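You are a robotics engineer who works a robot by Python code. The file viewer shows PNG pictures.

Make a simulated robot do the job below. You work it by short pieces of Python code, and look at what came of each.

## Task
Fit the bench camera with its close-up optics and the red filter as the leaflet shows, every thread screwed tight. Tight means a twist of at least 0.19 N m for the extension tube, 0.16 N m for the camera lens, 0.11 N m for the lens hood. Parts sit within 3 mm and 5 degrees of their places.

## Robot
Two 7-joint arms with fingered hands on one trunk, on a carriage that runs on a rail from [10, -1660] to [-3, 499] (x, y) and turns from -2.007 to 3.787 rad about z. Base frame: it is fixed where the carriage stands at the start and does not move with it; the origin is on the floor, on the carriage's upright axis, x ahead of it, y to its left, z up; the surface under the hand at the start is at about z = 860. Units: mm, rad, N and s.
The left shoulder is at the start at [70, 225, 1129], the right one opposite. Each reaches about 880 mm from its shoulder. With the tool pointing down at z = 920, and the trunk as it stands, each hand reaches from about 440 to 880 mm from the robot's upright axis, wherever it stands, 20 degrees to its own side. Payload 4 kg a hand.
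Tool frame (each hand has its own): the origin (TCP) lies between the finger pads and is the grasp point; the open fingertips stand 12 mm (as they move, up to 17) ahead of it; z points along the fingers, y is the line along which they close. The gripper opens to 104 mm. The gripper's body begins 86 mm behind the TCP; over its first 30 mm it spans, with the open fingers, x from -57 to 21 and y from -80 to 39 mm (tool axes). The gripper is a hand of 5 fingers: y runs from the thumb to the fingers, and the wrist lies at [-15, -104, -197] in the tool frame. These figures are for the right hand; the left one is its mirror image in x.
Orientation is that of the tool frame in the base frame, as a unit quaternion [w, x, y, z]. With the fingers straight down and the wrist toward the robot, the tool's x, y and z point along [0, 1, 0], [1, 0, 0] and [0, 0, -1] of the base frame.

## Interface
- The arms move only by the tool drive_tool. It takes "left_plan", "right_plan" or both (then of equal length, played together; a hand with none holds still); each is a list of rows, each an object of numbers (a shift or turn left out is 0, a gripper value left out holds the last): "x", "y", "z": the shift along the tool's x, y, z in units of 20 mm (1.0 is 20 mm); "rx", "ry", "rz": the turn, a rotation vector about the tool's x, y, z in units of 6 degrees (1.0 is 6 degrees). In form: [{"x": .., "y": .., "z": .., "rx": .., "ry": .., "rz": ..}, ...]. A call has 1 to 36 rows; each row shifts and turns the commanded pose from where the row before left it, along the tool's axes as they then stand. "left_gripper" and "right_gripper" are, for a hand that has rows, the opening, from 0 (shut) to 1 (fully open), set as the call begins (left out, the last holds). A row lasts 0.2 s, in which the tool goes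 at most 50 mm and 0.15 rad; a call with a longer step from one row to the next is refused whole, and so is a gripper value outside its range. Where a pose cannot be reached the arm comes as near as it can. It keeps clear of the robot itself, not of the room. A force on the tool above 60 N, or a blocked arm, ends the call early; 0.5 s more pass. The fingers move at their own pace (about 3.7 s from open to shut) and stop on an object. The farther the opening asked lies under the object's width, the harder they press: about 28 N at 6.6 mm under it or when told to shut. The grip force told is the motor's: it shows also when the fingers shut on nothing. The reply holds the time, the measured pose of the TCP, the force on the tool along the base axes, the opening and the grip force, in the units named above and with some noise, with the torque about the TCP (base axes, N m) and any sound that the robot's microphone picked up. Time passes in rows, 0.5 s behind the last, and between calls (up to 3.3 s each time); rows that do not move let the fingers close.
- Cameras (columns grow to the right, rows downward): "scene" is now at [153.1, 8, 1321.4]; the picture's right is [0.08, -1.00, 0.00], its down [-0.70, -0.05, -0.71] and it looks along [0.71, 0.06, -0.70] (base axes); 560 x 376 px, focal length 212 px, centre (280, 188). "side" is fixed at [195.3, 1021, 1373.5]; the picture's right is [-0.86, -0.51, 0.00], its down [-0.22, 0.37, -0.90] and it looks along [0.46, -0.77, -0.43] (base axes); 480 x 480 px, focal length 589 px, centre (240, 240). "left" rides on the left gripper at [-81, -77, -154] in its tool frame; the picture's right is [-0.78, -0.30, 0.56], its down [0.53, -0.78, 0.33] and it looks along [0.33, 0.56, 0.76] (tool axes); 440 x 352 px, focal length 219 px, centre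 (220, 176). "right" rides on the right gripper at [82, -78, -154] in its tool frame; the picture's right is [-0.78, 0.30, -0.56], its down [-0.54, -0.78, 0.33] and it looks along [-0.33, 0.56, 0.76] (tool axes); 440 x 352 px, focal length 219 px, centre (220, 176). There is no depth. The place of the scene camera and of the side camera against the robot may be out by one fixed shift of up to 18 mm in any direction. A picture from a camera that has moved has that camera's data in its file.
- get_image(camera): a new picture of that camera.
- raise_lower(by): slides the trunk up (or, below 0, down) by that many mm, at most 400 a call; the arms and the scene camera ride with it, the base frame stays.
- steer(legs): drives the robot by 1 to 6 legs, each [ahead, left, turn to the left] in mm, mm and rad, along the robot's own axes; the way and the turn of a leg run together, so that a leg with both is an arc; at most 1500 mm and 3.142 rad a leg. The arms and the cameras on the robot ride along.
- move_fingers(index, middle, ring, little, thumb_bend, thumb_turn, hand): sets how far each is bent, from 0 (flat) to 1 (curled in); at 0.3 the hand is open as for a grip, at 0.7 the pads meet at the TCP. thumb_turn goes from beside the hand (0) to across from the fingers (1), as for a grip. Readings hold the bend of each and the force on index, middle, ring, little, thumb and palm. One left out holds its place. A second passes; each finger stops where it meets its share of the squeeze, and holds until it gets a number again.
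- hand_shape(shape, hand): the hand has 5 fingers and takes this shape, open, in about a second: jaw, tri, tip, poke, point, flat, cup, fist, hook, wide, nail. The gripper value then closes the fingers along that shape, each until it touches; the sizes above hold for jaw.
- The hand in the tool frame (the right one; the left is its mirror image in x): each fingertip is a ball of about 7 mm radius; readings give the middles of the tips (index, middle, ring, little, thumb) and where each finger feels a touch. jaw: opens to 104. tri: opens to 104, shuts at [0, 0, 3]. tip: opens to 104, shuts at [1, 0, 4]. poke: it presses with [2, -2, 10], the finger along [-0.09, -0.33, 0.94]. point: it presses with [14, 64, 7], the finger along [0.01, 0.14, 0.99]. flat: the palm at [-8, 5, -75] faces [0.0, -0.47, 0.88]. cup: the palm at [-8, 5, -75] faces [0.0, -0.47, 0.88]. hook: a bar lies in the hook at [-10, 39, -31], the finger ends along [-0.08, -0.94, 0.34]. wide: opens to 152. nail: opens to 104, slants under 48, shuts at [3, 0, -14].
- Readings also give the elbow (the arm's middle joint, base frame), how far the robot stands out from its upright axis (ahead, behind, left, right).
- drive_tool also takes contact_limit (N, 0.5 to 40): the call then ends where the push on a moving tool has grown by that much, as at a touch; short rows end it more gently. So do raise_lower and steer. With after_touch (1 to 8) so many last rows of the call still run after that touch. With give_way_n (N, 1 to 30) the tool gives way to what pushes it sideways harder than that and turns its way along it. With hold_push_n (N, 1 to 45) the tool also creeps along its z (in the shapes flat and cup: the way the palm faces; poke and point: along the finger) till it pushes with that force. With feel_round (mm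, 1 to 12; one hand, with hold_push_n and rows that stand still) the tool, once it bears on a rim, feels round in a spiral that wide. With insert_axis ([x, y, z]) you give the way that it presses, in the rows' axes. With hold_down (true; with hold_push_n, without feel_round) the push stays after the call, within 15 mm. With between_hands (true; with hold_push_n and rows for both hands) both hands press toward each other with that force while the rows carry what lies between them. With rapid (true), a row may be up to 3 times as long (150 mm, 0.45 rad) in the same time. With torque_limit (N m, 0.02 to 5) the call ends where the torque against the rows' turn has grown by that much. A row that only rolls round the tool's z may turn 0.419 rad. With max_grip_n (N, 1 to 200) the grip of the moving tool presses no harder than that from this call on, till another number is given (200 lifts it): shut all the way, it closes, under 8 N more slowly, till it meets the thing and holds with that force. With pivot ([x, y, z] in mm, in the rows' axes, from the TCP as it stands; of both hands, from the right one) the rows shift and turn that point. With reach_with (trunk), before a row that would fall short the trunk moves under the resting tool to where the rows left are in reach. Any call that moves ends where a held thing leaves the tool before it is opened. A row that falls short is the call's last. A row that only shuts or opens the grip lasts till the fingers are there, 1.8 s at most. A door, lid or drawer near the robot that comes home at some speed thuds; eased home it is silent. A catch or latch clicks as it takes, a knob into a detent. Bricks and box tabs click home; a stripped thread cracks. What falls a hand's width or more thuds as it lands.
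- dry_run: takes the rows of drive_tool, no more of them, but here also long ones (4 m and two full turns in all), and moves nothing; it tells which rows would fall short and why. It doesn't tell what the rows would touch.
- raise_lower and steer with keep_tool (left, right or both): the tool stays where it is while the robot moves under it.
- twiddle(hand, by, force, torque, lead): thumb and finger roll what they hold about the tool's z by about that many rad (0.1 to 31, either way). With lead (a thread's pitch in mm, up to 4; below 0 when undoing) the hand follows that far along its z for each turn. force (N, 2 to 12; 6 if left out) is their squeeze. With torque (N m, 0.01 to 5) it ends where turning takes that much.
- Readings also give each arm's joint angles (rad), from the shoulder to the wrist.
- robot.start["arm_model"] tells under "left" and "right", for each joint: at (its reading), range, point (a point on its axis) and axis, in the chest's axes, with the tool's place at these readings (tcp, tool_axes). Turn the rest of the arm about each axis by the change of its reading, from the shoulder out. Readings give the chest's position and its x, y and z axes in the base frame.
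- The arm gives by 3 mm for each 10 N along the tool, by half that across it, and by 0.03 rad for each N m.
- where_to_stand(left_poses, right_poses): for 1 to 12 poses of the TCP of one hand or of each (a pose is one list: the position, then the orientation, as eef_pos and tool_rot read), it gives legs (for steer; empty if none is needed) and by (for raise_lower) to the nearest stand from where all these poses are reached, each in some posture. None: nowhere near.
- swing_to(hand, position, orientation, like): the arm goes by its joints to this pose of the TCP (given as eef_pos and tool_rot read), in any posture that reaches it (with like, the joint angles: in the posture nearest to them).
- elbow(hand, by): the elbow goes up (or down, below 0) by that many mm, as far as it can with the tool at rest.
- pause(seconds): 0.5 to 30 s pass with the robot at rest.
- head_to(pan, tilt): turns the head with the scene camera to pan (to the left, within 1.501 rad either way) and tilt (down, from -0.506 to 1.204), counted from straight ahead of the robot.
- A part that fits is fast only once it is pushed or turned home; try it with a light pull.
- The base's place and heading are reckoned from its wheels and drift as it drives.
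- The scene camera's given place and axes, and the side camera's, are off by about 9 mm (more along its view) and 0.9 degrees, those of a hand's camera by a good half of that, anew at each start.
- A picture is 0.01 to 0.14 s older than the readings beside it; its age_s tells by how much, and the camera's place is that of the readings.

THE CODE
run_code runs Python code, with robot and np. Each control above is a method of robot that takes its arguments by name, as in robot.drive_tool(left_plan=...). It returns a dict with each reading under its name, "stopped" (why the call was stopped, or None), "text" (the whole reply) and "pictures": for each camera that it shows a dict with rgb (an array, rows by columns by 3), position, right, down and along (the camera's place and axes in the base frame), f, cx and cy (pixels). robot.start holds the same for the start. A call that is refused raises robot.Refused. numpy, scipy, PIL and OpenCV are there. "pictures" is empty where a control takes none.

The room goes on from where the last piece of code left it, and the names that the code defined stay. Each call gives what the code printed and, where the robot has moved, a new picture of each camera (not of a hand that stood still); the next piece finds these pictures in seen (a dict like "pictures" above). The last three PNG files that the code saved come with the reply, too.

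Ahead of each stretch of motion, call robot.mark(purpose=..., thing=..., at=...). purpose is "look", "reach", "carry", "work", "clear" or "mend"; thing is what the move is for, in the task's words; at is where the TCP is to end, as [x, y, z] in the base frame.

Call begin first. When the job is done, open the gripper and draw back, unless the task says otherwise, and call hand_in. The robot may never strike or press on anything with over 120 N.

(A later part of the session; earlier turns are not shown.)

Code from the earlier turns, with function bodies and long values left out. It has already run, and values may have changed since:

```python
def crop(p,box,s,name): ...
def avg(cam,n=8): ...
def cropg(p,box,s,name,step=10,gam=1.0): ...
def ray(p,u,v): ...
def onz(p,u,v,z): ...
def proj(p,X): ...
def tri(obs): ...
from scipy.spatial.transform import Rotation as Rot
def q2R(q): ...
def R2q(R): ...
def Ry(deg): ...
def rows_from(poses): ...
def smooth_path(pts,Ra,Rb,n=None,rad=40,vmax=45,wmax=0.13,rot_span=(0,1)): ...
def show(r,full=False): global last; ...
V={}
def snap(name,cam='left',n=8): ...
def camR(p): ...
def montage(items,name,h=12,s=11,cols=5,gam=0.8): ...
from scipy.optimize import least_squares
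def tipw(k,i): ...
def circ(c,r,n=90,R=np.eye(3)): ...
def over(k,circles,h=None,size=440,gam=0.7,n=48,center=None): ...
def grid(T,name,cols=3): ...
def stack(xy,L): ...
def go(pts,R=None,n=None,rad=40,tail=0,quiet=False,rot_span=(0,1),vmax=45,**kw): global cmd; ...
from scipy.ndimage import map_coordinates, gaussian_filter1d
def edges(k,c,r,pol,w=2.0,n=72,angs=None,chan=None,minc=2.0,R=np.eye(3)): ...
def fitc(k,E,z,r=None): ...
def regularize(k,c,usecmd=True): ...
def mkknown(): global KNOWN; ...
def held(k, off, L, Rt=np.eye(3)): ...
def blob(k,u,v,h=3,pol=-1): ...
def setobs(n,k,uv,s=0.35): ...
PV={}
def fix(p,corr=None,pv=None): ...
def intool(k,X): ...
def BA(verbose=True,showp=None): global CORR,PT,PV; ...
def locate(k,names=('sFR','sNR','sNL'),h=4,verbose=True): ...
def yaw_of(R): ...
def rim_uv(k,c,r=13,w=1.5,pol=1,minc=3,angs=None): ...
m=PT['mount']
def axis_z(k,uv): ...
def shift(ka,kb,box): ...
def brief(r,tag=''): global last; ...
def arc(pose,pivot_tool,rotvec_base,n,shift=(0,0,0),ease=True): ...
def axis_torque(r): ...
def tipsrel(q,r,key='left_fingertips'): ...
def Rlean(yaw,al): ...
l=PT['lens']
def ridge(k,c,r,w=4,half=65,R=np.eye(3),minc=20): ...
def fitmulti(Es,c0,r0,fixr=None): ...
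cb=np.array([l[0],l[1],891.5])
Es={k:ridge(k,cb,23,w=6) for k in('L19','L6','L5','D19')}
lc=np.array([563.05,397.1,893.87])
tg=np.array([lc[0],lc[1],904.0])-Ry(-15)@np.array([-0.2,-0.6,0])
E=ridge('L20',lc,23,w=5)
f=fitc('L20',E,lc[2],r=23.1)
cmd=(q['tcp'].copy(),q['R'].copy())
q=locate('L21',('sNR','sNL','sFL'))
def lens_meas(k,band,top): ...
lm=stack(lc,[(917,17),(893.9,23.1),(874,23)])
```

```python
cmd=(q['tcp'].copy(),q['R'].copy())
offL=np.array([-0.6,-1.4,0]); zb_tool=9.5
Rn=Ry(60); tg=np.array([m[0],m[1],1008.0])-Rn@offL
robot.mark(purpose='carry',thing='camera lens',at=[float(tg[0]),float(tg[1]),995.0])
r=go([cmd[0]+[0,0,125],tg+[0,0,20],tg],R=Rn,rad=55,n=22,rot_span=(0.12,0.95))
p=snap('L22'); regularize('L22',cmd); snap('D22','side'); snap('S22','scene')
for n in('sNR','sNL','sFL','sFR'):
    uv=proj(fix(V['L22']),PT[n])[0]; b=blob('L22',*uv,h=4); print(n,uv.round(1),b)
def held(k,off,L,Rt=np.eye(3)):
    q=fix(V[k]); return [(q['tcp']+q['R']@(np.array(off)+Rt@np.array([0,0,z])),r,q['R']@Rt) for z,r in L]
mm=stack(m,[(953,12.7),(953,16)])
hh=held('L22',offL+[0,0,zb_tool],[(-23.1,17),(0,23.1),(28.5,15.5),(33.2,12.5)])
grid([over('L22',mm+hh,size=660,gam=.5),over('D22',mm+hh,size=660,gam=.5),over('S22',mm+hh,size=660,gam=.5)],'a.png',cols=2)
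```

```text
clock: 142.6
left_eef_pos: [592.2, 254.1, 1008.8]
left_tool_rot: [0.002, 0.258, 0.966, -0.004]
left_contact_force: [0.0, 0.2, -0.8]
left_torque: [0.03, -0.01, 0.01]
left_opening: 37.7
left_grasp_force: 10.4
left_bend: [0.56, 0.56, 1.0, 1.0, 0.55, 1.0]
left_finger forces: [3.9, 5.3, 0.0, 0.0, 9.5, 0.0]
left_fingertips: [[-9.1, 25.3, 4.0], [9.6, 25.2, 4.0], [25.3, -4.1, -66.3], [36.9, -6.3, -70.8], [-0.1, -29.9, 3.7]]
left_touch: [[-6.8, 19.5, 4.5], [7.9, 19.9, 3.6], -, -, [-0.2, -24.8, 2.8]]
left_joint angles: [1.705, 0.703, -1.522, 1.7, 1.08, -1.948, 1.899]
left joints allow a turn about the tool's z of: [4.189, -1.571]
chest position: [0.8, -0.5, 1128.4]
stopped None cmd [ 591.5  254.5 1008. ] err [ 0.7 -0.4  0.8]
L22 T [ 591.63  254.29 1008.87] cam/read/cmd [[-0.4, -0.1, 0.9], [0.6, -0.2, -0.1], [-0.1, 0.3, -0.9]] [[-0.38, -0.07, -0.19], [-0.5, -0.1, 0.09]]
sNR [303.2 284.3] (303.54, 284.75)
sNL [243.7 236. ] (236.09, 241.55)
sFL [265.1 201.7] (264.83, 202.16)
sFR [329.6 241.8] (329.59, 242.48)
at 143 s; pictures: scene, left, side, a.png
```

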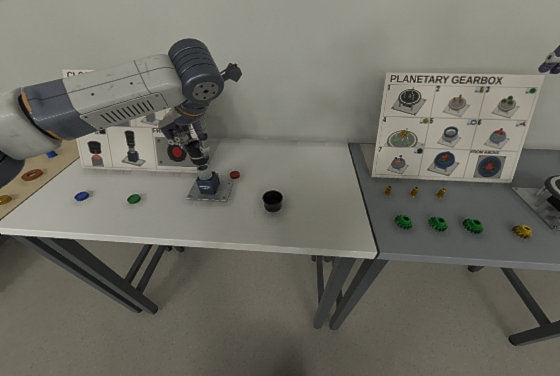

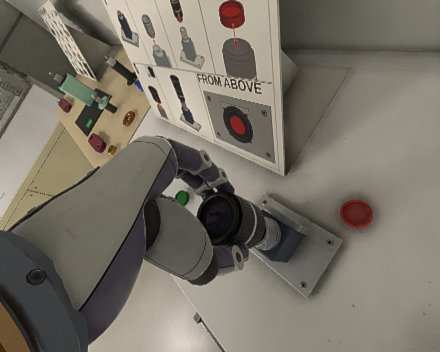

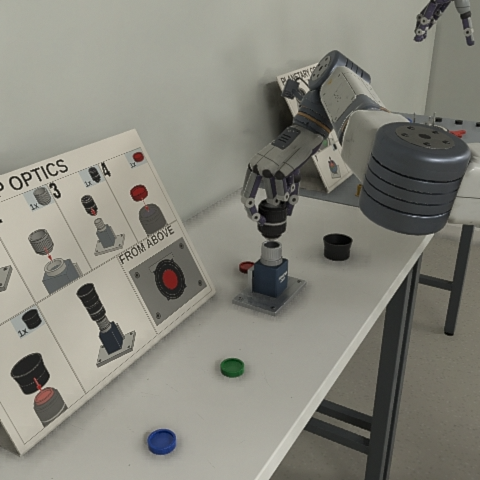

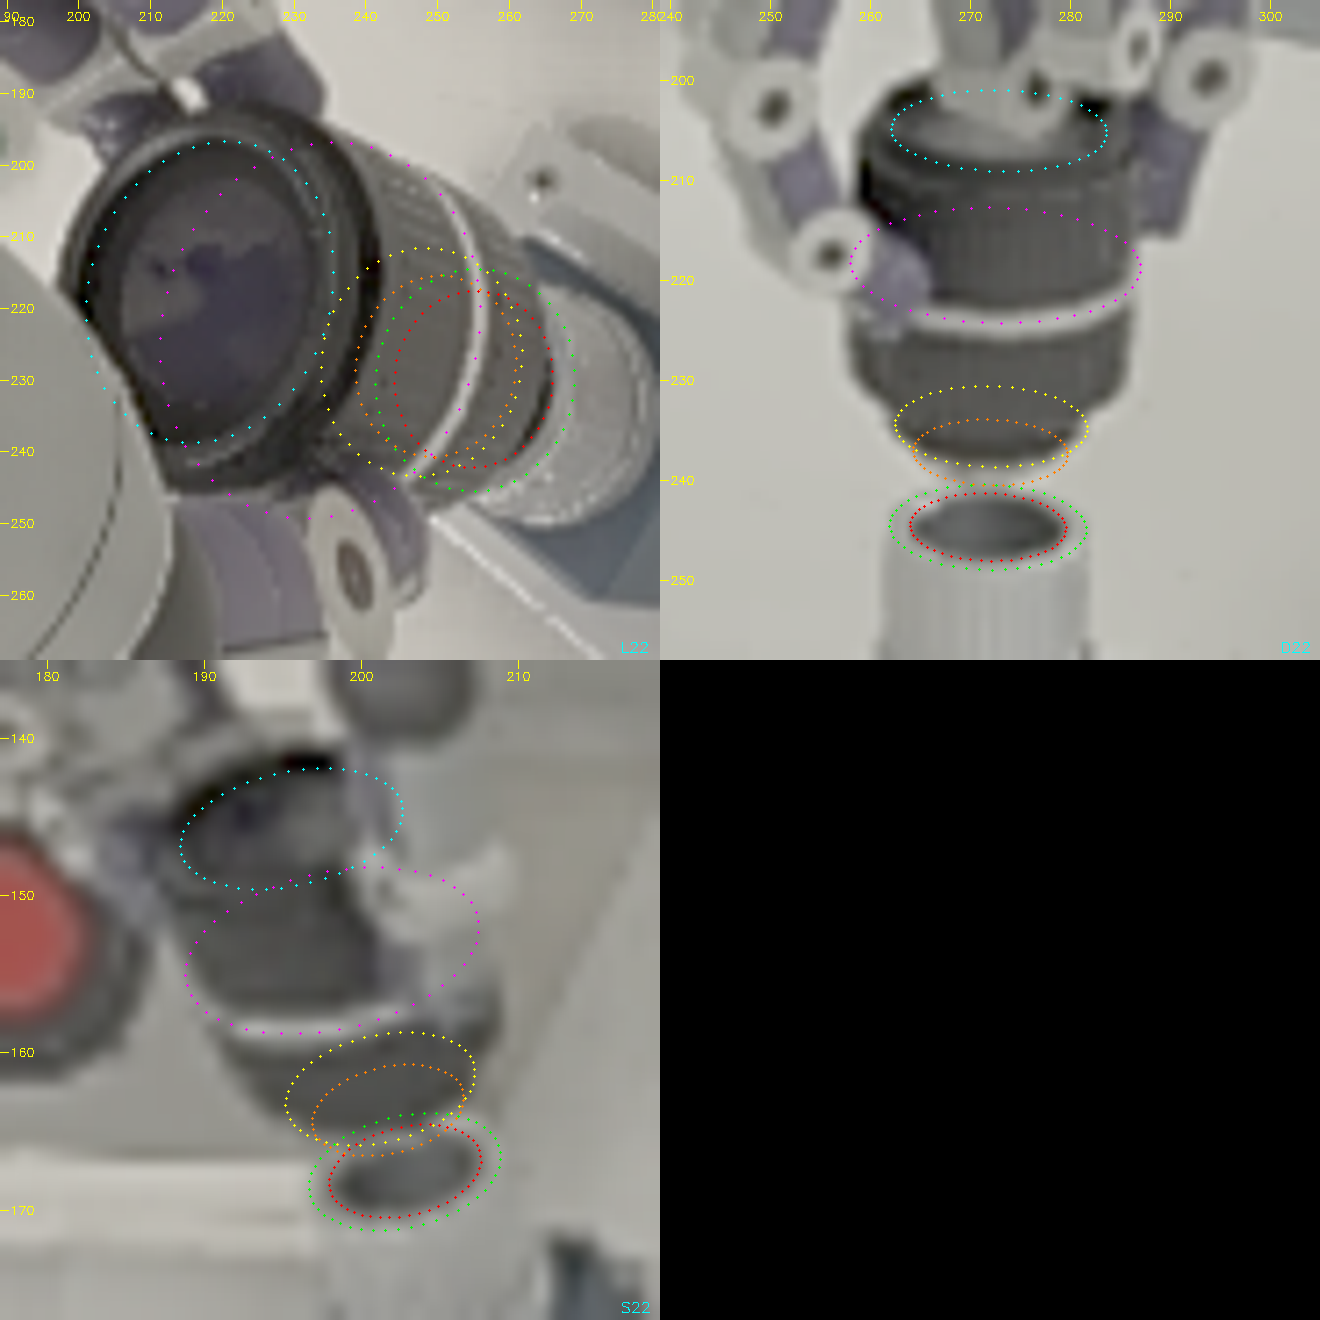

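```python
q=locate('L22',('sNR','sFL','sFR'),h=3)
def edges_px(k,c,r,pol,angs,w=2.5,R=np.eye(3),minc=3,chan=None,log=False):
    # search along the picture normal of the projected circle; pol +1: brighter outward; 0: bright ridge
    q=fix(V[k]); g=q['fl'].mean(2) if chan is None else q['fl']@np.array(chan,float); out=[]; ss=np.linspace(-w,w,41)
    d=R.T@(q['position']-c); a0=np.arctan2(d[1],d[0]); cu=proj(q,c)[0]
    for a in np.radians(angs)+a0:
        P_=proj(q,[c+R@np.array([r*np.cos(x),r*np.sin(x),0]) for x in(a-0.01,a,a+0.01)]); tt=P_[2]-P_[0]; nn=np.array([-tt[1],tt[0]])/np.linalg.norm(tt)
        if nn@(P_[1]-cu)<0: nn=-nn
        uv=P_[1]+ss[:,None]*nn; v=map_coordinates(g,[uv[:,1]-.5,uv[:,0]-.5],order=3,mode='nearest')
        dv=pol*np.gradient(gaussian_filter1d(v,2),ss) if pol else gaussian_filter1d(v,4)-max(v[0],v[-1])
        i=np.argmax(dv)
        if 1<i<39 and dv[i]>minc: out.append(uv[i])
    return np.array(out).reshape(-1,2)
def cres(q,c,r,R,E):
    if len(E)==0: return np.zeros(0)
    C=proj(q,circ(c,r,720,R)); i=np.argmin(((C[None]-E[:,None])**2).sum(2),1); tt=C[(i+1)%720]-C[i-1]; nn=np.c_[-tt[:,1],tt[:,0]]; nn/=np.linalg.norm(nn,axis=1)[:,None]
    nn*=np.sign(((C[i]-C.mean(0))*nn).sum(1))[:,None]
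    return ((E-C[i])*nn).sum(1)
ar=np.arange
def fitpose(feats,c0,tilt0=(0,0),stilt=3,sz=1.0,iters=2,verbose=True):
    x=np.r_[c0,tilt0].astype(float); Q={f[0]:fix(V[f[0]]) for f in feats}
    Rt=lambda x: Rot.from_rotvec(np.radians([x[3],x[4],0])).as_matrix()
    for it in range(iters):
        Es=[edges_px(k,x[:3]+Rt(x)@[0,0,z],r,pol,an,R=Rt(x),w=2.5 if it==0 else 1.6) for k,z,r,pol,an in feats]
        def f(d,split=False):
            y=x+d; o=[cres(Q[k],y[:3]+Rt(y)@[0,0,z],r,Rt(y),E)/(0.3 if k[0]=='L' else 0.5) for (k,z,r,pol,an),E in zip(feats,Es)]
            if split: return o
            return np.r_[np.concatenate(o),y[3:]/stilt,(y[2]-c0[2])/sz]
        s=least_squares(f,np.zeros(5),loss='soft_l1',f_scale=1); o=f(s.x,True); x=x+s.x
    if verbose: print('pose',x.round(2),[(ft[0],ft[1],len(e),round(float(np.median(e)*(0.3 if ft[0][0]=='L' else 0.5)),2) if len(e) else None) for ft,e in zip(feats,o)])
    return x[:3],Rt(x)
# calibrate the lens's edges on the upright views
c20=np.array([563.3,397.26,893.87])
for nm,z,r_,pol,an in (('band',0,23.1,0,ar(-60,61,4)),('barreltop',21,22.6,1,ar(-60,61,4)),('barrelbot',-19,23,1,ar(-60,61,4)),('far',23,20.5,1,ar(110,200,4))):
    for k,c_ in(('L20',c20),('L19',np.array([563.15,396.95,893.87]))):
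        E=edges_px(k,c_+[0,0,z],r_,pol,an); qq=fix(V[k])
        s=least_squares(lambda d: np.r_[cres(qq,c_+[0,0,z+d[0]],r_+d[1],np.eye(3),E),d[1]*1.0],[0,0],loss='soft_l1',f_scale=.2); print(nm,k,len(E),(s.x+[z,r_]).round(2),np.median(np.abs(s.fun)).round(2))
```

```text
locate L22 [ 0.66  0.46 -0.37 -0.   -0.01 -0.02] [-0.12  0.01  0.18  0.04  0.   -0.07] tcp [ 592.29  254.74 1008.5 ] mount in tool [ 0.27 -1.67 77.64]
band L20 29 [ 0.07 23.12] 0.02
band L19 25 [ 0.19 23.1 ] 0.06
barreltop L20 31 [22.28 22.78] 0.21
barreltop L19 31 [22.53 22.63] 0.15
barrelbot L20 31 [-18.77  22.65] 0.11
barrelbot L19 31 [-17.99  22.93] 0.08
far L20 23 [25.33 20.56] 0.07
far L19 23 [23.51 21.5 ] 0.08
at 143 s; pictures: none, as the robot has not moved
```

```python
def lensfeats(k): return [(k,0.07,23.12,0,ar(-45,61,4)),(k,22.28,22.78,1,ar(-45,61,4)),(k,-18.77,22.65,1,ar(-45,61,4)),(k,25.33,20.56,1,ar(110,200,4))]
c_,R_=fitpose(lensfeats('L20'),c20); print(intool('L20',c_))
c_,R_=fitpose(lensfeats('L21'),c20,sz=0.3); print(intool('L21',c_))
c0=q['tcp']+q['R']@(offL+[0,0,zb_tool])
c_,R_=fitpose(lensfeats('L22'),c0,sz=0.5); print(intool('L22',c_),'bottom',c_+R_@[0,0,-33.2])
sidef=[('D22',0,23.1,0,ar(-25,61,5)),('D22',-18.7,22.8,1,np.r_[ar(-85,-45,5),ar(50,86,5)]),('D22',-28,15,1,ar(-70,71,8)),('D22',22.3,22.7,1,ar(-100,-70,6)),('S22',0,23.1,0,ar(-70,0,7)),('S22',-28,15,1,ar(-60,61,10))]
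c_,R_=fitpose(lensfeats('L22')+sidef,c0,sz=0.5); print(intool('L22',c_),'bottom',c_+R_@[0,0,-33.2],'axis',m)
for k in('D22','S22'): print(k,rim_uv(k,[m[0],m[1],953.0],w=4,minc=5)[1])
hh=[(c_+R_@[0,0,z],r_,R_) for z,r_ in((22.3,22.8),(0,23.1),(-18.7,22.8),(-28,15))]
grid([over('L22',hh+mm,size=660,gam=.5),over('D22',hh+mm,size=660,gam=.7)],'a.png',cols=2)
```

```text
pose [5.6326e+02 3.9728e+02 8.9390e+02 4.6000e-01 3.0000e-01] [('L20', 0.07, 27, -0.0), ('L20', 22.28, 27, -0.01), ('L20', -18.77, 27, -0.01), ('L20', 25.33, 23, -0.01)]
[ 0.68323037 -0.11139228 10.63150056]
pose [ 5.6198e+02  3.9729e+02  8.9362e+02 -7.0000e-02 -1.7000e-01] [('L21', 0.07, 26, -0.08), ('L21', 22.28, 27, -0.0), ('L21', -18.77, 27, 0.03), ('L21', 25.33, 21, -0.07)]
[-0.73228126 -1.42288216  9.73197534]
pose [ 5.9236e+02  2.5273e+02  9.9937e+02 -1.2700e+00 -6.6000e-01] [('L22', 0.07, 24, -0.22), ('L22', 22.28, 26, 0.05), ('L22', -18.77, 26, 0.22), ('L22', 25.33, 19, 0.06)]
[-1.04352467 -1.67491981  9.148135  ] bottom [592.74408395 251.98862692 966.17662073]
pose [ 5.9233e+02  2.5291e+02  9.9912e+02 -1.1500e+00 -6.9000e-01] [('L22', 0.07, 24, -0.17), ('L22', 22.28, 26, 0.04), ('L22', -18.77, 26, 0.17), ('L22', 25.33, 18, 0.1), ('D22', 0, 18, -0.04), ('D22', -18.7, 16, -0.35), ('D22', -28, 18, 0.35), ('D22', 22.3, 5, -0.32), ('S22', 0, 8, -0.1), ('S22', -28, 13, -0.01)]
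[-0.9220217  -1.53136652  9.39452671] bottom [592.72937414 252.24096015 965.9280001 ] axis [591.3066571  253.03393269 930.87332752]
D22 (array([590.9794215 , 253.22292091, 953.        ]), np.float64(12.57022001836984), np.float64(0.3955877854333574), 72)
S22 (array([590.59293282, 252.93602663, 953.        ]), np.float64(12.76377679006804), np.float64(0.50173711281181), 61)
at 143 s; pictures: a.png
```

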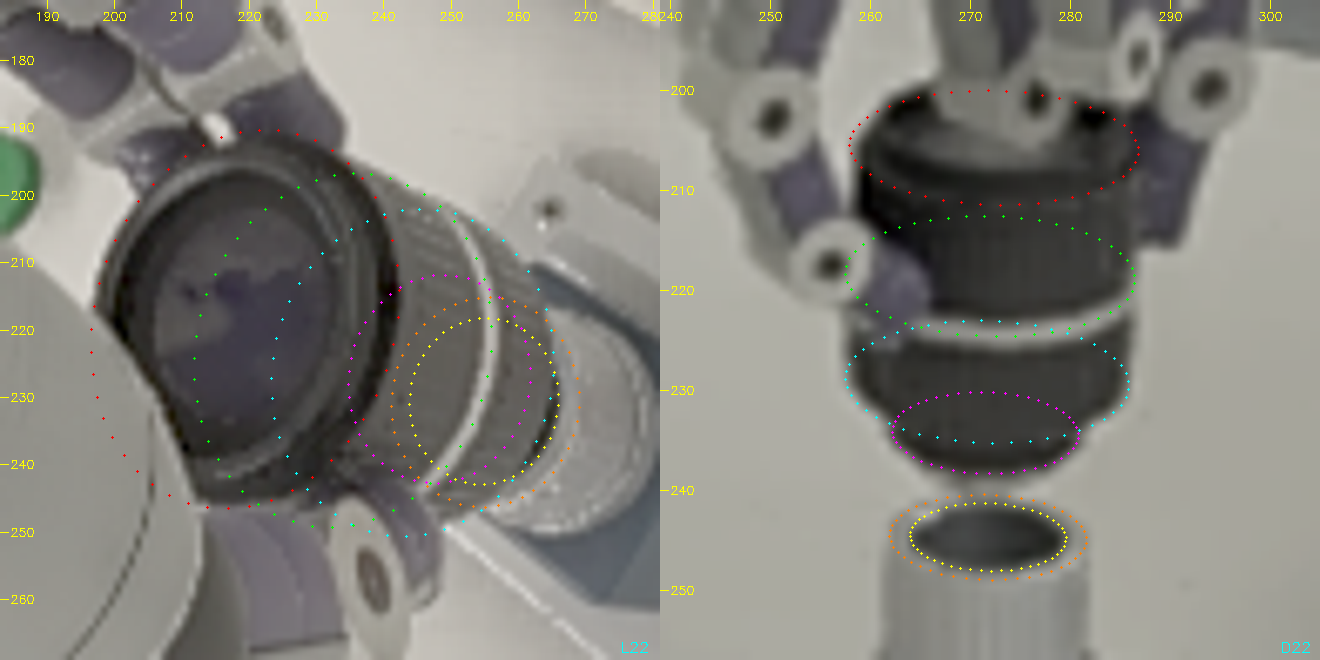

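```python
np.set_printoptions(suppress=True,precision=2)
q=fix(V['L22']); cmd=(q['tcp'].copy(),q['R'].copy())
bot_t=intool('L22',c_+R_@[0,0,-33.2]); band_t=intool('L22',c_); print(bot_t)
Rn=Ry(60); tg=np.array([m[0],m[1],955.5])-Rn@bot_t
r=go([tg],R=Rn,n=4)
p=snap('L23'); regularize('L23',cmd); q=locate('L23',('sNR','sFL','sFR'),h=3)
d=intool('L23',[m[0],m[1],953])-bot_t; print(d)
if np.abs(d[:2]).max()<1.3:
    rows=[dict(x=d[0]/20,y=d[1]/20,z=0.3/20)]+[dict(z=0.8/20)]*11
    r=robot.drive_tool(left_plan=rows,contact_limit=3.0); brief(r)
    p=snap('L24'); regularize('L24',cmd,False); snap('D24','side'); q=locate('L24',('sNR','sFL','sFR'),h=3)
    c_,R_=fitpose(lensfeats('L24')+[('D24',)+f[1:] for f in sidef[:4]],q['tcp']+q['R']@band_t,sz=0.7); print(intool('L24',c_),'bottom',c_+R_@[0,0,-33.2])
    hh=[(c_+R_@[0,0,z],r_,R_) for z,r_ in((0,23.1),(-28,15))]
    grid([over('L24',hh+mm,size=660,gam=.5,h=45),over('D24',hh+mm,size=660,gam=.7,h=28)],'a.png',cols=2)
```

```text
[-1.48 -1.78 42.59]
clock: 143.8
left_eef_pos: [592.1, 255.9, 998.8]
left_tool_rot: [0.0, 0.258, 0.966, 0.001]
left_contact_force: [-0.8, 0.3, -1.4]
left_torque: [0.05, 0.0, 0.0]
left_opening: 37.7
left_grasp_force: 10.4
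left_bend: [0.56, 0.56, 1.0, 1.0, 0.55, 1.0]
left_finger forces: [3.9, 5.3, 0.1, 0.1, 9.6, 0.0]
left_fingertips: [[-9.1, 25.3, 4.0], [9.6, 25.2, 4.0], [25.3, -4.1, -66.3], [36.9, -6.3, -70.8], [-0.1, -29.9, 3.7]]
left_touch: [[-6.6, 20.2, 4.3], [7.5, 19.2, 3.9], -, -, [0.2, -24.5, 3.1]]
left_joint angles: [1.794, 0.705, -1.677, 1.71, 1.15, -1.864, 1.951]
left joints allow a turn about the tool's z of: [4.363, -1.571]
chest position: [-0.6, 0.0, 1128.6]
stopped None cmd [590.9 255.3 998.1] err [1.2 0.6 0.7]
L23 T [591.35 255.53 998.07] cam/read/cmd [[-0.3, -0.2, -0.8], [0.8, 0.4, 0.7], [-0.4, -0.2, 0.0]] [[0.09, -0.02, -0.11], [0.11, -0.03, 0.09]]
locate L23 [-0.64  0.21  0.   -0.01  0.02 -0.05] [-0.18  0.08  0.25 -0.07 -0.03  0.  ] tcp [590.71 255.74 998.07] mount in tool [-1.9 -2.1 67.2]
[-0.41 -0.3   2.48]
 t 145.8 pos [591.9, 254.2, 994.4] yaw 60.1 F [2.5, 0.5, -0.6] T [0.0, -0.01, -0.02] open 37.6 ff [4.6, 5.9, 0.1, 0.1, 9.2, 0.1] tips [-9.1, 25.3, 4.0] [-0.1, -29.9, 3.7] ["stopped in row 8 (left hand): the force on the tool changed by as much as was asked; the commanded pose now lies on the row's line, as far along as the tool got"]
L24 T [591.86 254.97 994.97] cam/read/cmd [[-0.0, 0.8, 0.6], [0.0, -0.8, -0.6]] [[0.18, -0.07, -0.16], [0.22, -0.06, 0.09]]
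locate L24 [-0.54 -0.23 -0.66 -0.02  0.02 -0.07] [-0.26 -0.04  0.35 -0.03  0.03  0.1 ] tcp [591.33 254.74 994.31] mount in tool [-0.89 -1.69 63.43]
pose [591.44 253.42 984.41  -0.13   0.59] [('L24', 0.07, 24, 0.0), ('L24', 22.28, 27, -0.01), ('L24', -18.77, 26, 0.01), ('L24', 25.33, 18, 0.02), ('D24', 0, 18, -0.09), ('D24', -18.7, 16, -0.38), ('D24', -28, 18, 1.17), ('D24', 22.3, 5, -0.36)]
[-0.77 -1.12  9.9 ] bottom [591.1  253.34 951.21]
at 146 s; pictures: scene, left, side, a.png
```

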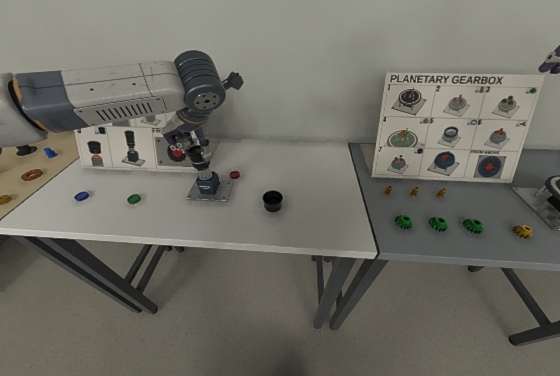

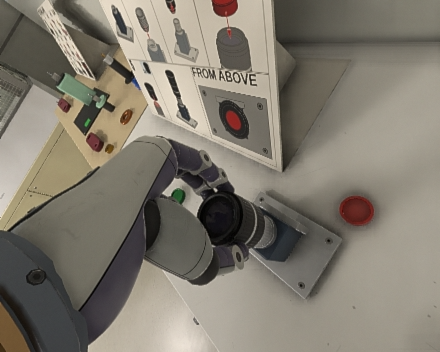

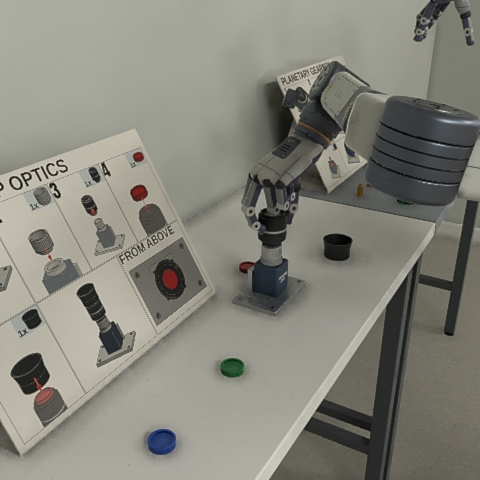

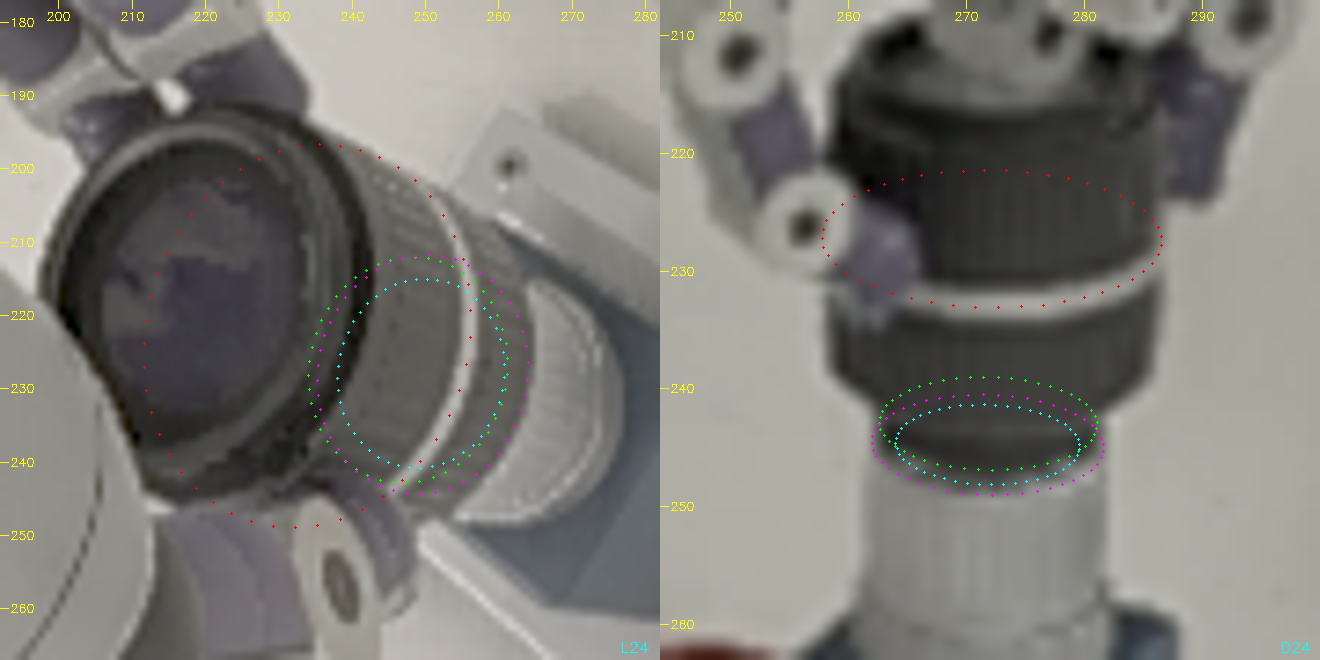

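```python
robot.mark(purpose='work',thing='camera lens',at=[591.3,253.0,991.0])
def prof(total,vmax):
    ramp=[0.35,0.7]; n=max(0,int(np.ceil(abs(total)/vmax-2*sum(ramp)))); w=np.array(ramp+[1]*n+ramp[::-1]); return w/w.sum()*total
def turnrows(total,vmax,dz=0.0): return [dict(rz=float(a/6),z=float(dz*a/total/20)) for a in prof(total,vmax)]
PIV=[-0.7,-1.4,0]
r=robot.drive_tool(left_plan=[dict(x=0.0)]+turnrows(195,11),hold_push_n=3,torque_limit=0.12,pivot=PIV); brief(r); print(r['left_joint angles'])
def vis_screws(k,h=3,tol=2.2):
    V[k]['name']=k; PV.pop(k,None); out=[]
    for n in('sNR','sNL','sFL','sFR'):
        qq=fix(V[k]); uv=proj(qq,PT[n])[0]; d=PT[n]-PT['mount']; c=qq['position']-PT['mount']
        ang=np.degrees(np.arctan2(np.cross(c,d)[2],c[:2]@d[:2]))
        b=blob(k,*uv,h=h)
        if np.linalg.norm(b-uv)<tol and abs(ang)<128: out.append(n)
    return tuple(out)
def look(i,usecmd=False,side=True):
    k='L%s'%i; snap(k); regularize(k,cmd,usecmd)
    if side: snap('D%s'%i,'side')
    ns=vis_screws(k); print(ns); return locate(k,ns,h=3) if ns else fix(V[k])
q=look(25)
def band_z(k,z0):
    E=edges_px(k,np.array([m[0],m[1],z0]),23.12,0,ar(-45,46,4)); qq=fix(V[k])
    s=least_squares(lambda d: cres(qq,[m[0],m[1],z0+d[0]],23.12,np.eye(3),E),[0.],loss='soft_l1',f_scale=.2); return round(z0+s.x[0],2),len(E),np.median(np.abs(s.fun)).round(2)
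for k in('L24','D24','L25','D25'): print(k,band_z(k,984))
c_,R_=fitpose(lensfeats('L25'),q['tcp']+q['R']@band_t,sz=0.7)
grid([over('L25',mm,size=660,gam=.5,h=45),over('D25',mm,size=660,gam=.7,h=28)],'a.png',cols=2)
```

```text
t 150.4 pos [590.3, 252.1, 992.3] yaw -134.8 F [0.3, 0.1, 1.8] T [0.0, 0.01, 0.03] open 37.8 ff [4.6, 6.3, 0.1, 0.1, 10.3, 0.1] tips [-7.0, 25.6, 4.4] [-0.1, -29.9, 3.7] []
[1.583, 0.569, -1.351, 0.885, 2.061, -1.993, -1.855]
L25 T [590.38 251.3  992.85] cam/read/cmd [[0.1, -0.8, 0.5], [-0.1, 0.8, -0.5]] [[-0.57, 0.14, 165.08], [-0.48, 0.13, 165.23]]
('sNL', 'sFL')
locate L25 [-0.32  0.59  0.51  0.01  0.   -0.  ] [ 0.11 -0.15 -0.09  0.12] tcp [590.06 251.9  993.36] mount in tool [-0.28 -1.52 62.49]
L24 (np.float64(985.13), 21, np.float64(0.12))
D24 (np.float64(984.58), 19, np.float64(0.05))
L25 (np.float64(984.09), 20, np.float64(0.19))
D25 (np.float64(984.2), 23, np.float64(0.01))
pose [590.82 252.9  983.78  -0.21   0.07] [('L25', 0.07, 25, -0.05), ('L25', 22.28, 26, 0.0), ('L25', -18.77, 27, 0.04), ('L25', 25.33, 20, 0.01)]
at 150 s; pictures: scene, left, side, a.png
```

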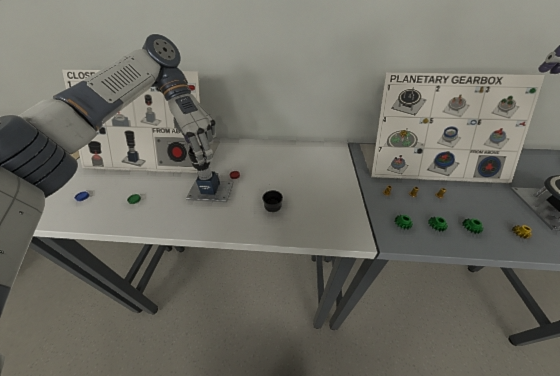

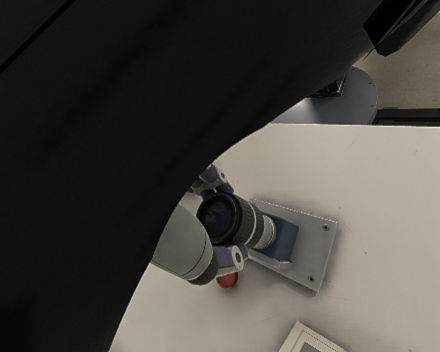

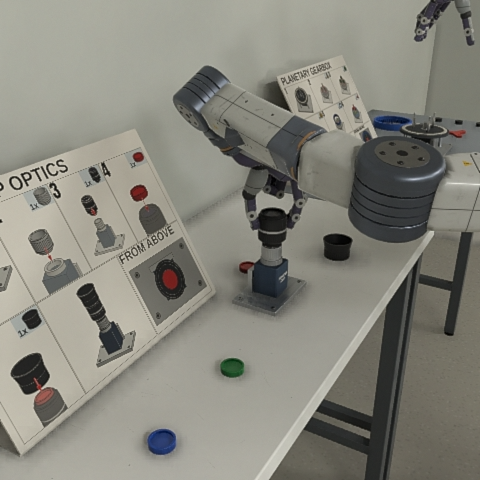

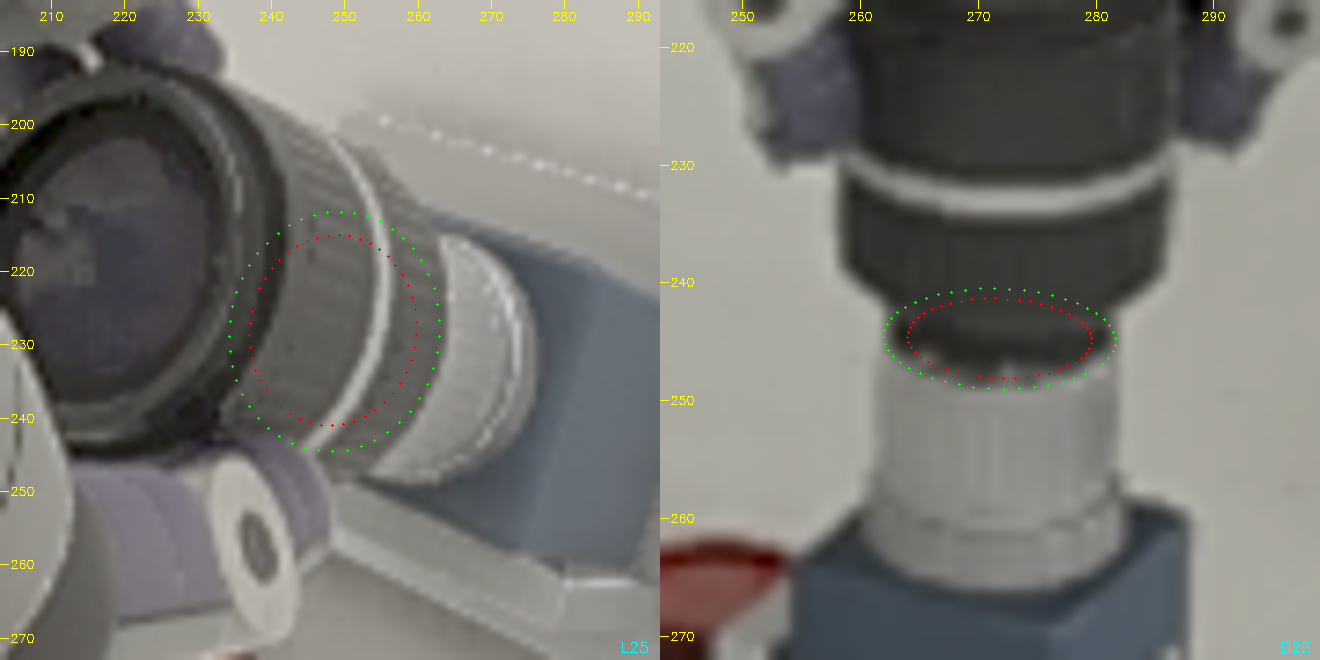

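```python
def cur_yaw(): return yaw_of(q2R(last['left_tool_rot']))
def rewind(i,yaw_to,opening,ztcp,piv,grip):
    global cmd
    r=robot.drive_tool(left_plan=[dict(x=0.0)]*3+turnrows(cur_yaw()-yaw_to,20),left_gripper=opening,pivot=piv); brief(r,'back')
    if r['stopped']: return False
    q=look(i,side=False)
    Rn=Ry(yaw_to); tg=np.array([m[0],m[1],ztcp])-Rn@np.array(piv); print('corr',tg-q['tcp'])
    if np.linalg.norm(tg-q['tcp'])>5: return False
    rows=rows_from([(q['tcp'],q['R']),(tg,Rn)]); cmd=(tg,Rn)
    r=robot.drive_tool(left_plan=rows+[dict(x=0.0)]*4,left_gripper=0.0,max_grip_n=grip); brief(r,'grip')
    return not r['stopped']
def stroke(i,yaw_to,vmax,lim,piv,push=2):
    r=robot.drive_tool(left_plan=turnrows(cur_yaw()-yaw_to,vmax),torque_limit=lim,pivot=piv,**(dict(hold_push_n=push) if push else {})); brief(r,'turn')
    snap('D%s'%i,'side'); return r
if rewind(26,95,0.57,993.5,PIV,10):
    r=stroke(26,-115,11,0.10,PIV); print(band_z('D26',983.5))
```

```text
back t 155.1 pos [590.6, 254.6, 992.4] yaw 94.9 F [-0.4, -0.3, 0.0] T [-0.03, -0.01, 0.03] open 60.5 ff [0.0, 0.0, 0.1, 0.0, 0.0, 0.0] tips [-7.8, 37.3, 3.8] [-0.2, -38.3, 2.9] []
L26 T [589.32 254.57 992.54] cam/read/cmd [[-1.3, -0.0, 0.1], [1.3, 0.0, -0.1]] [[0.07, -0.28, 34.87], [0.16, -0.29, 34.93]]
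('sNR', 'sFL', 'sFR')
locate L26 [ 0.48  0.39 -0.11  0.    0.   -0.01] [-0.18 -0.1  -0.01  0.11  0.2  -0.02] tcp [589.8  254.95 992.43] mount in tool [-1.08 -2.22 61.56]
corr [ 0.69 -0.58  1.07]
grip t 156.7 pos [590.3, 253.7, 992.4] yaw 94.9 F [-0.3, -0.3, -1.1] T [-0.02, 0.02, 0.0] open 39.3 ff [4.3, 4.6, 0.0, 0.0, 9.4, 0.1] tips [-9.4, 25.5, 3.5] [0.7, -28.4, 2.8] []
turn t 161.4 pos [592.3, 251.1, 991.2] yaw -114.7 F [0.9, 0.4, 2.9] T [0.05, 0.01, 0.0] open 38.6 ff [4.5, 4.4, 0.0, 0.0, 9.8, 0.0] tips [-9.4, 25.5, 3.5] [0.0, -29.4, 3.2] []
(np.float64(983.71), 23, np.float64(0.01))
at 161 s; pictures: scene, left, side
```

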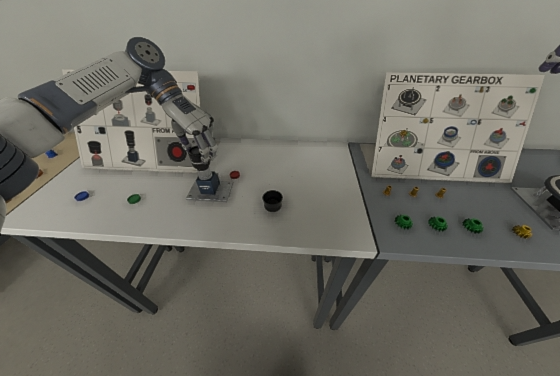

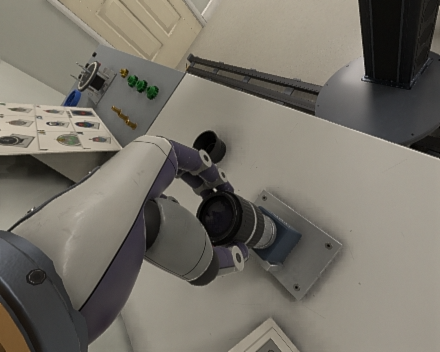

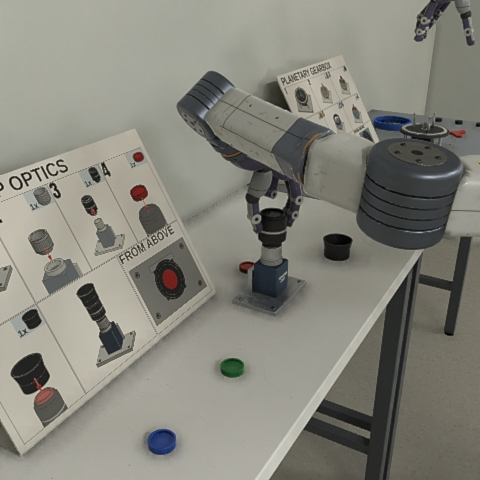

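```python
for i,vm in((27,11),(28,8)):
    if not rewind(i,95,0.57,993.0,PIV,10): break
    r=stroke(i,-115,vm,0.09,PIV); print(band_z('D%d'%i,983))
    if r['stopped']: break
```

```text
back t 165.9 pos [592.0, 254.8, 990.4] yaw 94.8 F [-0.1, -1.0, 0.5] T [-0.03, 0.02, 0.01] open 59.8 ff [0.0, 0.1, 0.0, 0.0, 0.0, 0.0] tips [-9.4, 36.7, 3.7] [0.1, -38.2, 2.8] []
L27 T [591.19 254.21 990.76] cam/read/cmd [[-0.8, -0.6, 0.4], [0.8, 0.6, -0.4]] [[-0.3, -0.09, -0.3], [-0.22, -0.12, -0.19]]
('sNR', 'sFL', 'sFR')
locate L27 [-0.62  0.38  0.32 -0.01  0.02 -0.03] [-0.36 -0.06  0.09  0.08  0.12 -0.02] tcp [590.58 254.59 991.08] mount in tool [-0.53 -1.32 60.22]
corr [-0.09 -0.22  1.92]
grip t 167.3 pos [590.5, 255.0, 993.7] yaw 94.9 F [0.2, -0.4, -0.5] T [0.0, -0.01, 0.01] open 40.0 ff [4.6, 3.6, 0.1, 0.0, 8.4, 0.0] tips [-8.9, 25.1, 3.7] [0.2, -30.4, 3.0] []
turn t 172.1 pos [592.3, 250.4, 992.0] yaw -115.0 F [1.8, 0.7, 1.8] T [-0.05, 0.02, 0.03] open 38.6 ff [5.3, 3.9, 0.0, 0.1, 9.8, 0.1] tips [-9.0, 23.7, 3.8] [0.2, -30.4, 3.0] []
(np.float64(983.25), 23, np.float64(0.02))
back t 176.5 pos [592.4, 254.3, 991.5] yaw 95.3 F [-0.9, 1.0, -0.2] T [0.01, 0.01, -0.03] open 59.5 ff [0.1, 0.0, 0.0, 0.0, 0.0, 0.1] tips [-8.8, 36.7, 4.7] [-0.2, -38.2, 3.2] []
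L28 T [591.49 254.44 992.06] cam/read/cmd [[-0.9, 0.1, 0.6], [0.9, -0.1, -0.6]] [[-0.07, 0.06, 0.15], [-0.11, -0.0, 0.27]]
('sNR', 'sFL', 'sFR')
locate L28 [-0.8   0.05 -0.17 -0.02  0.03 -0.1 ] [-0.71 -0.3   0.27  0.13  0.07  0.12] tcp [590.69 254.49 991.89] mount in tool [-0.56 -1.39 61.02]
corr [-0.2  -0.12  1.11]
grip t 178.0 pos [592.3, 253.8, 992.8] yaw 94.9 F [0.1, -0.8, -0.1] T [0.03, 0.02, -0.02] open 39.5 ff [4.5, 4.3, 0.0, 0.0, 8.8, 0.1] tips [-9.2, 26.4, 3.7] [0.0, -29.2, 3.3] []
turn t 184.3 pos [592.0, 251.1, 991.9] yaw -115.1 F [1.9, 0.9, 2.5] T [0.03, -0.01, 0.03] open 38.1 ff [4.2, 4.3, 0.0, 0.0, 10.1, 0.0] tips [-9.4, 25.2, 4.1] [0.4, -29.6, 3.3] []
(np.float64(982.77), 23, np.float64(0.01))
at 184 s; pictures: scene, side
```

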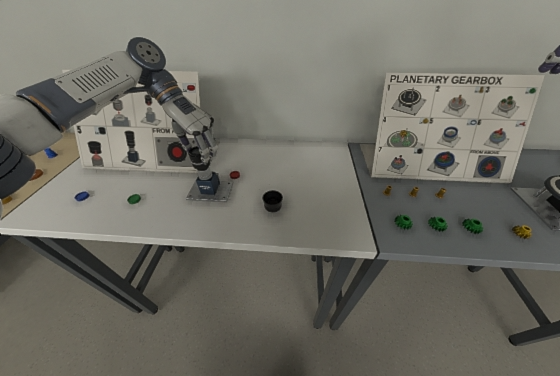

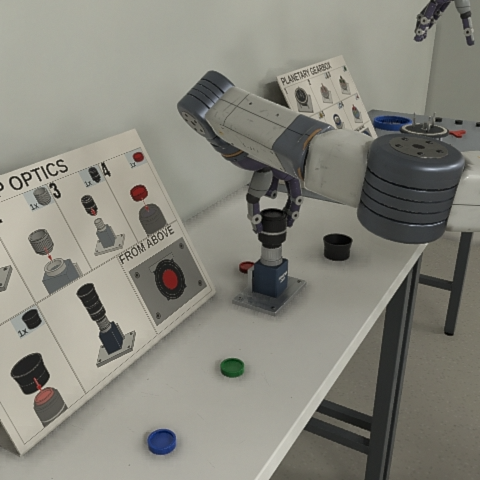

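```python
for i,vm in((29,7),(30,7)):
    if not rewind(i,95,0.57,992.5,PIV,10): break
    r=stroke(i,-115,vm,0.09,PIV); print(band_z('D%d'%i,982.3))
    if r['stopped']: break
grid([over('D28',mm,size=660,gam=.7,h=28),over('D%d'%i,mm,size=660,gam=.7,h=28)],'a.png',cols=2)
```

```text
back t 188.7 pos [590.2, 254.0, 990.4] yaw 95.3 F [-0.3, -0.9, -0.1] T [0.02, 0.01, -0.01] open 60.7 ff [0.0, 0.0, 0.1, 0.1, 0.1, 0.0] tips [-7.9, 37.2, 4.5] [0.7, -37.9, 3.3] []
L29 T [589.7  253.93 991.22] cam/read/cmd [[-0.5, -0.1, 0.8], [0.5, 0.1, -0.8]] [[0.06, -0.07, 0.12], [0.23, -0.1, 0.27]]
('sNR', 'sFL', 'sFR')
locate L29 [ 0.62  0.83 -0.15 -0.01  0.   -0.08] [-0.58 -0.21  0.34  0.07  0.08  0.06] tcp [590.32 254.76 991.07] mount in tool [-0.73 -1.95 60.2 ]
corr [ 0.17 -0.4   1.43]
grip t 190.2 pos [591.1, 253.0, 991.5] yaw 95.0 F [0.3, 0.0, -0.1] T [0.02, 0.03, 0.03] open 38.8 ff [4.2, 2.9, 0.1, 0.1, 7.1, 0.0] tips [-9.3, 26.1, 4.5] [0.3, -28.5, 2.7] []
turn t 197.0 pos [592.2, 250.3, 991.1] yaw -115.2 F [0.4, 2.5, 2.1] T [0.04, 0.01, 0.01] open 38.4 ff [4.6, 2.9, 0.0, 0.1, 9.8, 0.1] tips [-8.0, 24.8, 3.9] [-1.1, -30.2, 3.1] []
(np.float64(982.38), 23, np.float64(0.04))
back t 201.4 pos [590.2, 253.1, 989.8] yaw 95.3 F [0.2, 0.4, 0.3] T [-0.04, -0.01, 0.02] open 59.9 ff [0.0, 0.1, 0.0, 0.0, 0.0, 0.0] tips [-9.1, 36.8, 4.8] [0.3, -38.3, 3.2] []
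L30 T [590.1  252.94 990.1 ] cam/read/cmd [[-0.1, -0.2, 0.3], [0.1, 0.2, -0.3]] [[0.11, 0.13, 0.16], [0.22, 0.12, 0.27]]
('sNR', 'sFL', 'sFR')
locate L30 [ 0.34  1.2   0.05  0.01  0.01 -0.02] [-0.36 -0.15  0.02  0.11  0.25 -0.01] tcp [590.44 254.13 990.15] mount in tool [-0.88 -1.36 59.27]
corr [0.05 0.23 2.35]
grip t 202.9 pos [590.6, 254.7, 992.7] yaw 95.0 F [-0.7, 0.5, 0.3] T [0.0, 0.01, -0.02] open 37.2 ff [4.0, 4.7, 0.0, 0.0, 8.3, 0.0] tips [-7.8, 25.7, 4.1] [0.8, -30.1, 3.1] []
turn t 210.1 pos [592.1, 250.2, 991.7] yaw -114.4 F [0.7, 0.1, 1.1] T [0.03, 0.0, 0.1] open 37.7 ff [4.8, 5.9, 0.0, 0.1, 10.5, 0.0] tips [-7.8, 25.4, 4.1] [-1.5, -29.6, 4.0] ['stopped in row 32 (left hand): the torque grew by the amount asked; the commanded pose is now the measured one']
(np.float64(981.85), 23, np.float64(0.01))
at 210 s; pictures: scene, side, a.png
```

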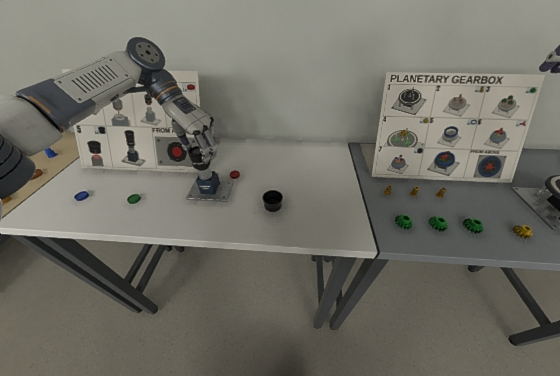

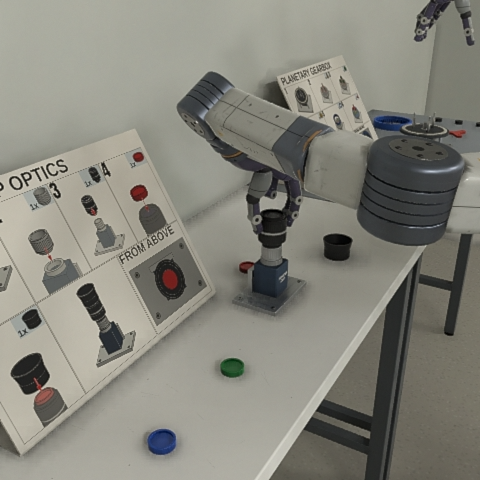

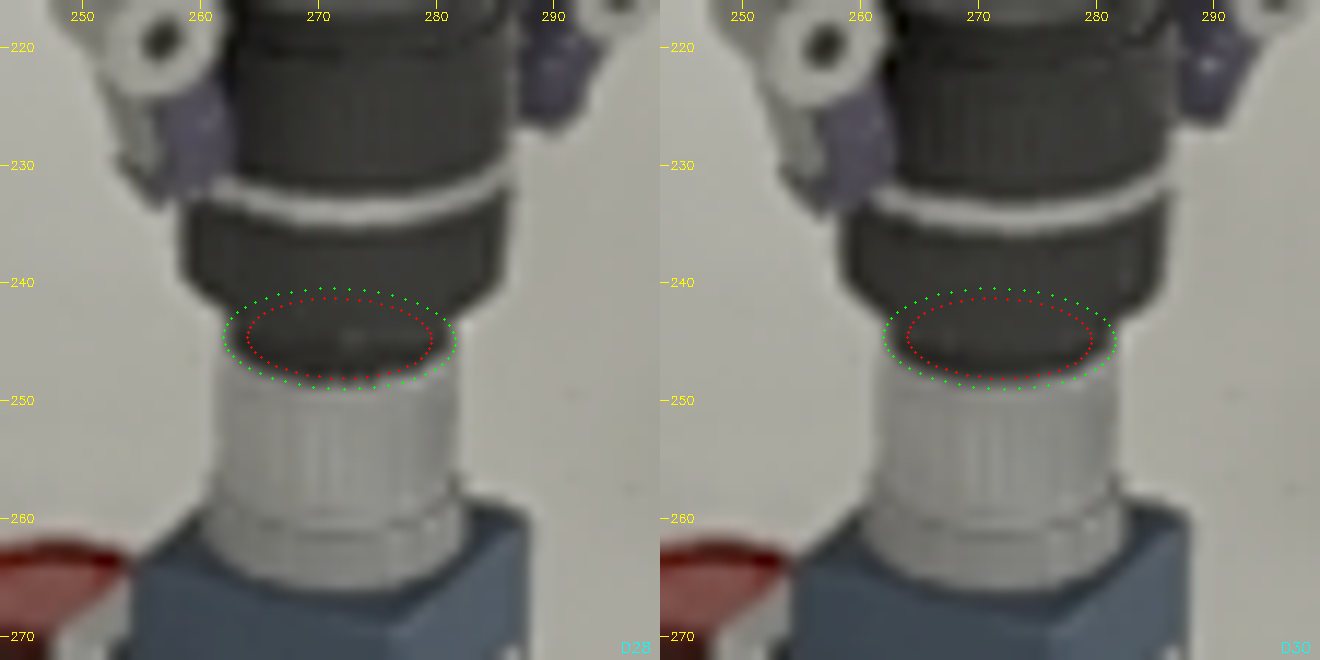

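```python
r=robot.drive_tool(left_plan=[dict(rz=1.5/6)]*13,torque_limit=0.14,pivot=PIV,max_grip_n=14); brief(r,'tight'); print(axis_torque(r))
r=robot.pause(seconds=0.5); brief(r,'hold'); print(axis_torque(r))
```

```text
tight t 213.6 pos [591.9, 250.4, 991.7] yaw -126.5 F [-0.5, -0.5, 0.0] T [-0.05, -0.01, 0.21] open 37.1 ff [5.8, 8.6, 0.0, 0.1, 13.6, 0.0] tips [-8.8, 24.4, 2.8] [0.7, -29.0, 3.1] ['stopped in row 10 (left hand): the torque grew by the amount asked; the commanded pose is now the measured one']
0.208
hold t 214.1 pos [591.9, 250.4, 991.7] yaw -126.5 F [-0.4, -0.5, -0.6] T [0.0, 0.0, 0.23] open 37.1 ff [5.8, 8.7, 0.1, 0.0, 13.5, 0.1] tips [-8.8, 24.4, 2.8] [0.7, -29.0, 3.1] []
0.229
at 214 s; pictures: scene, left, side
```

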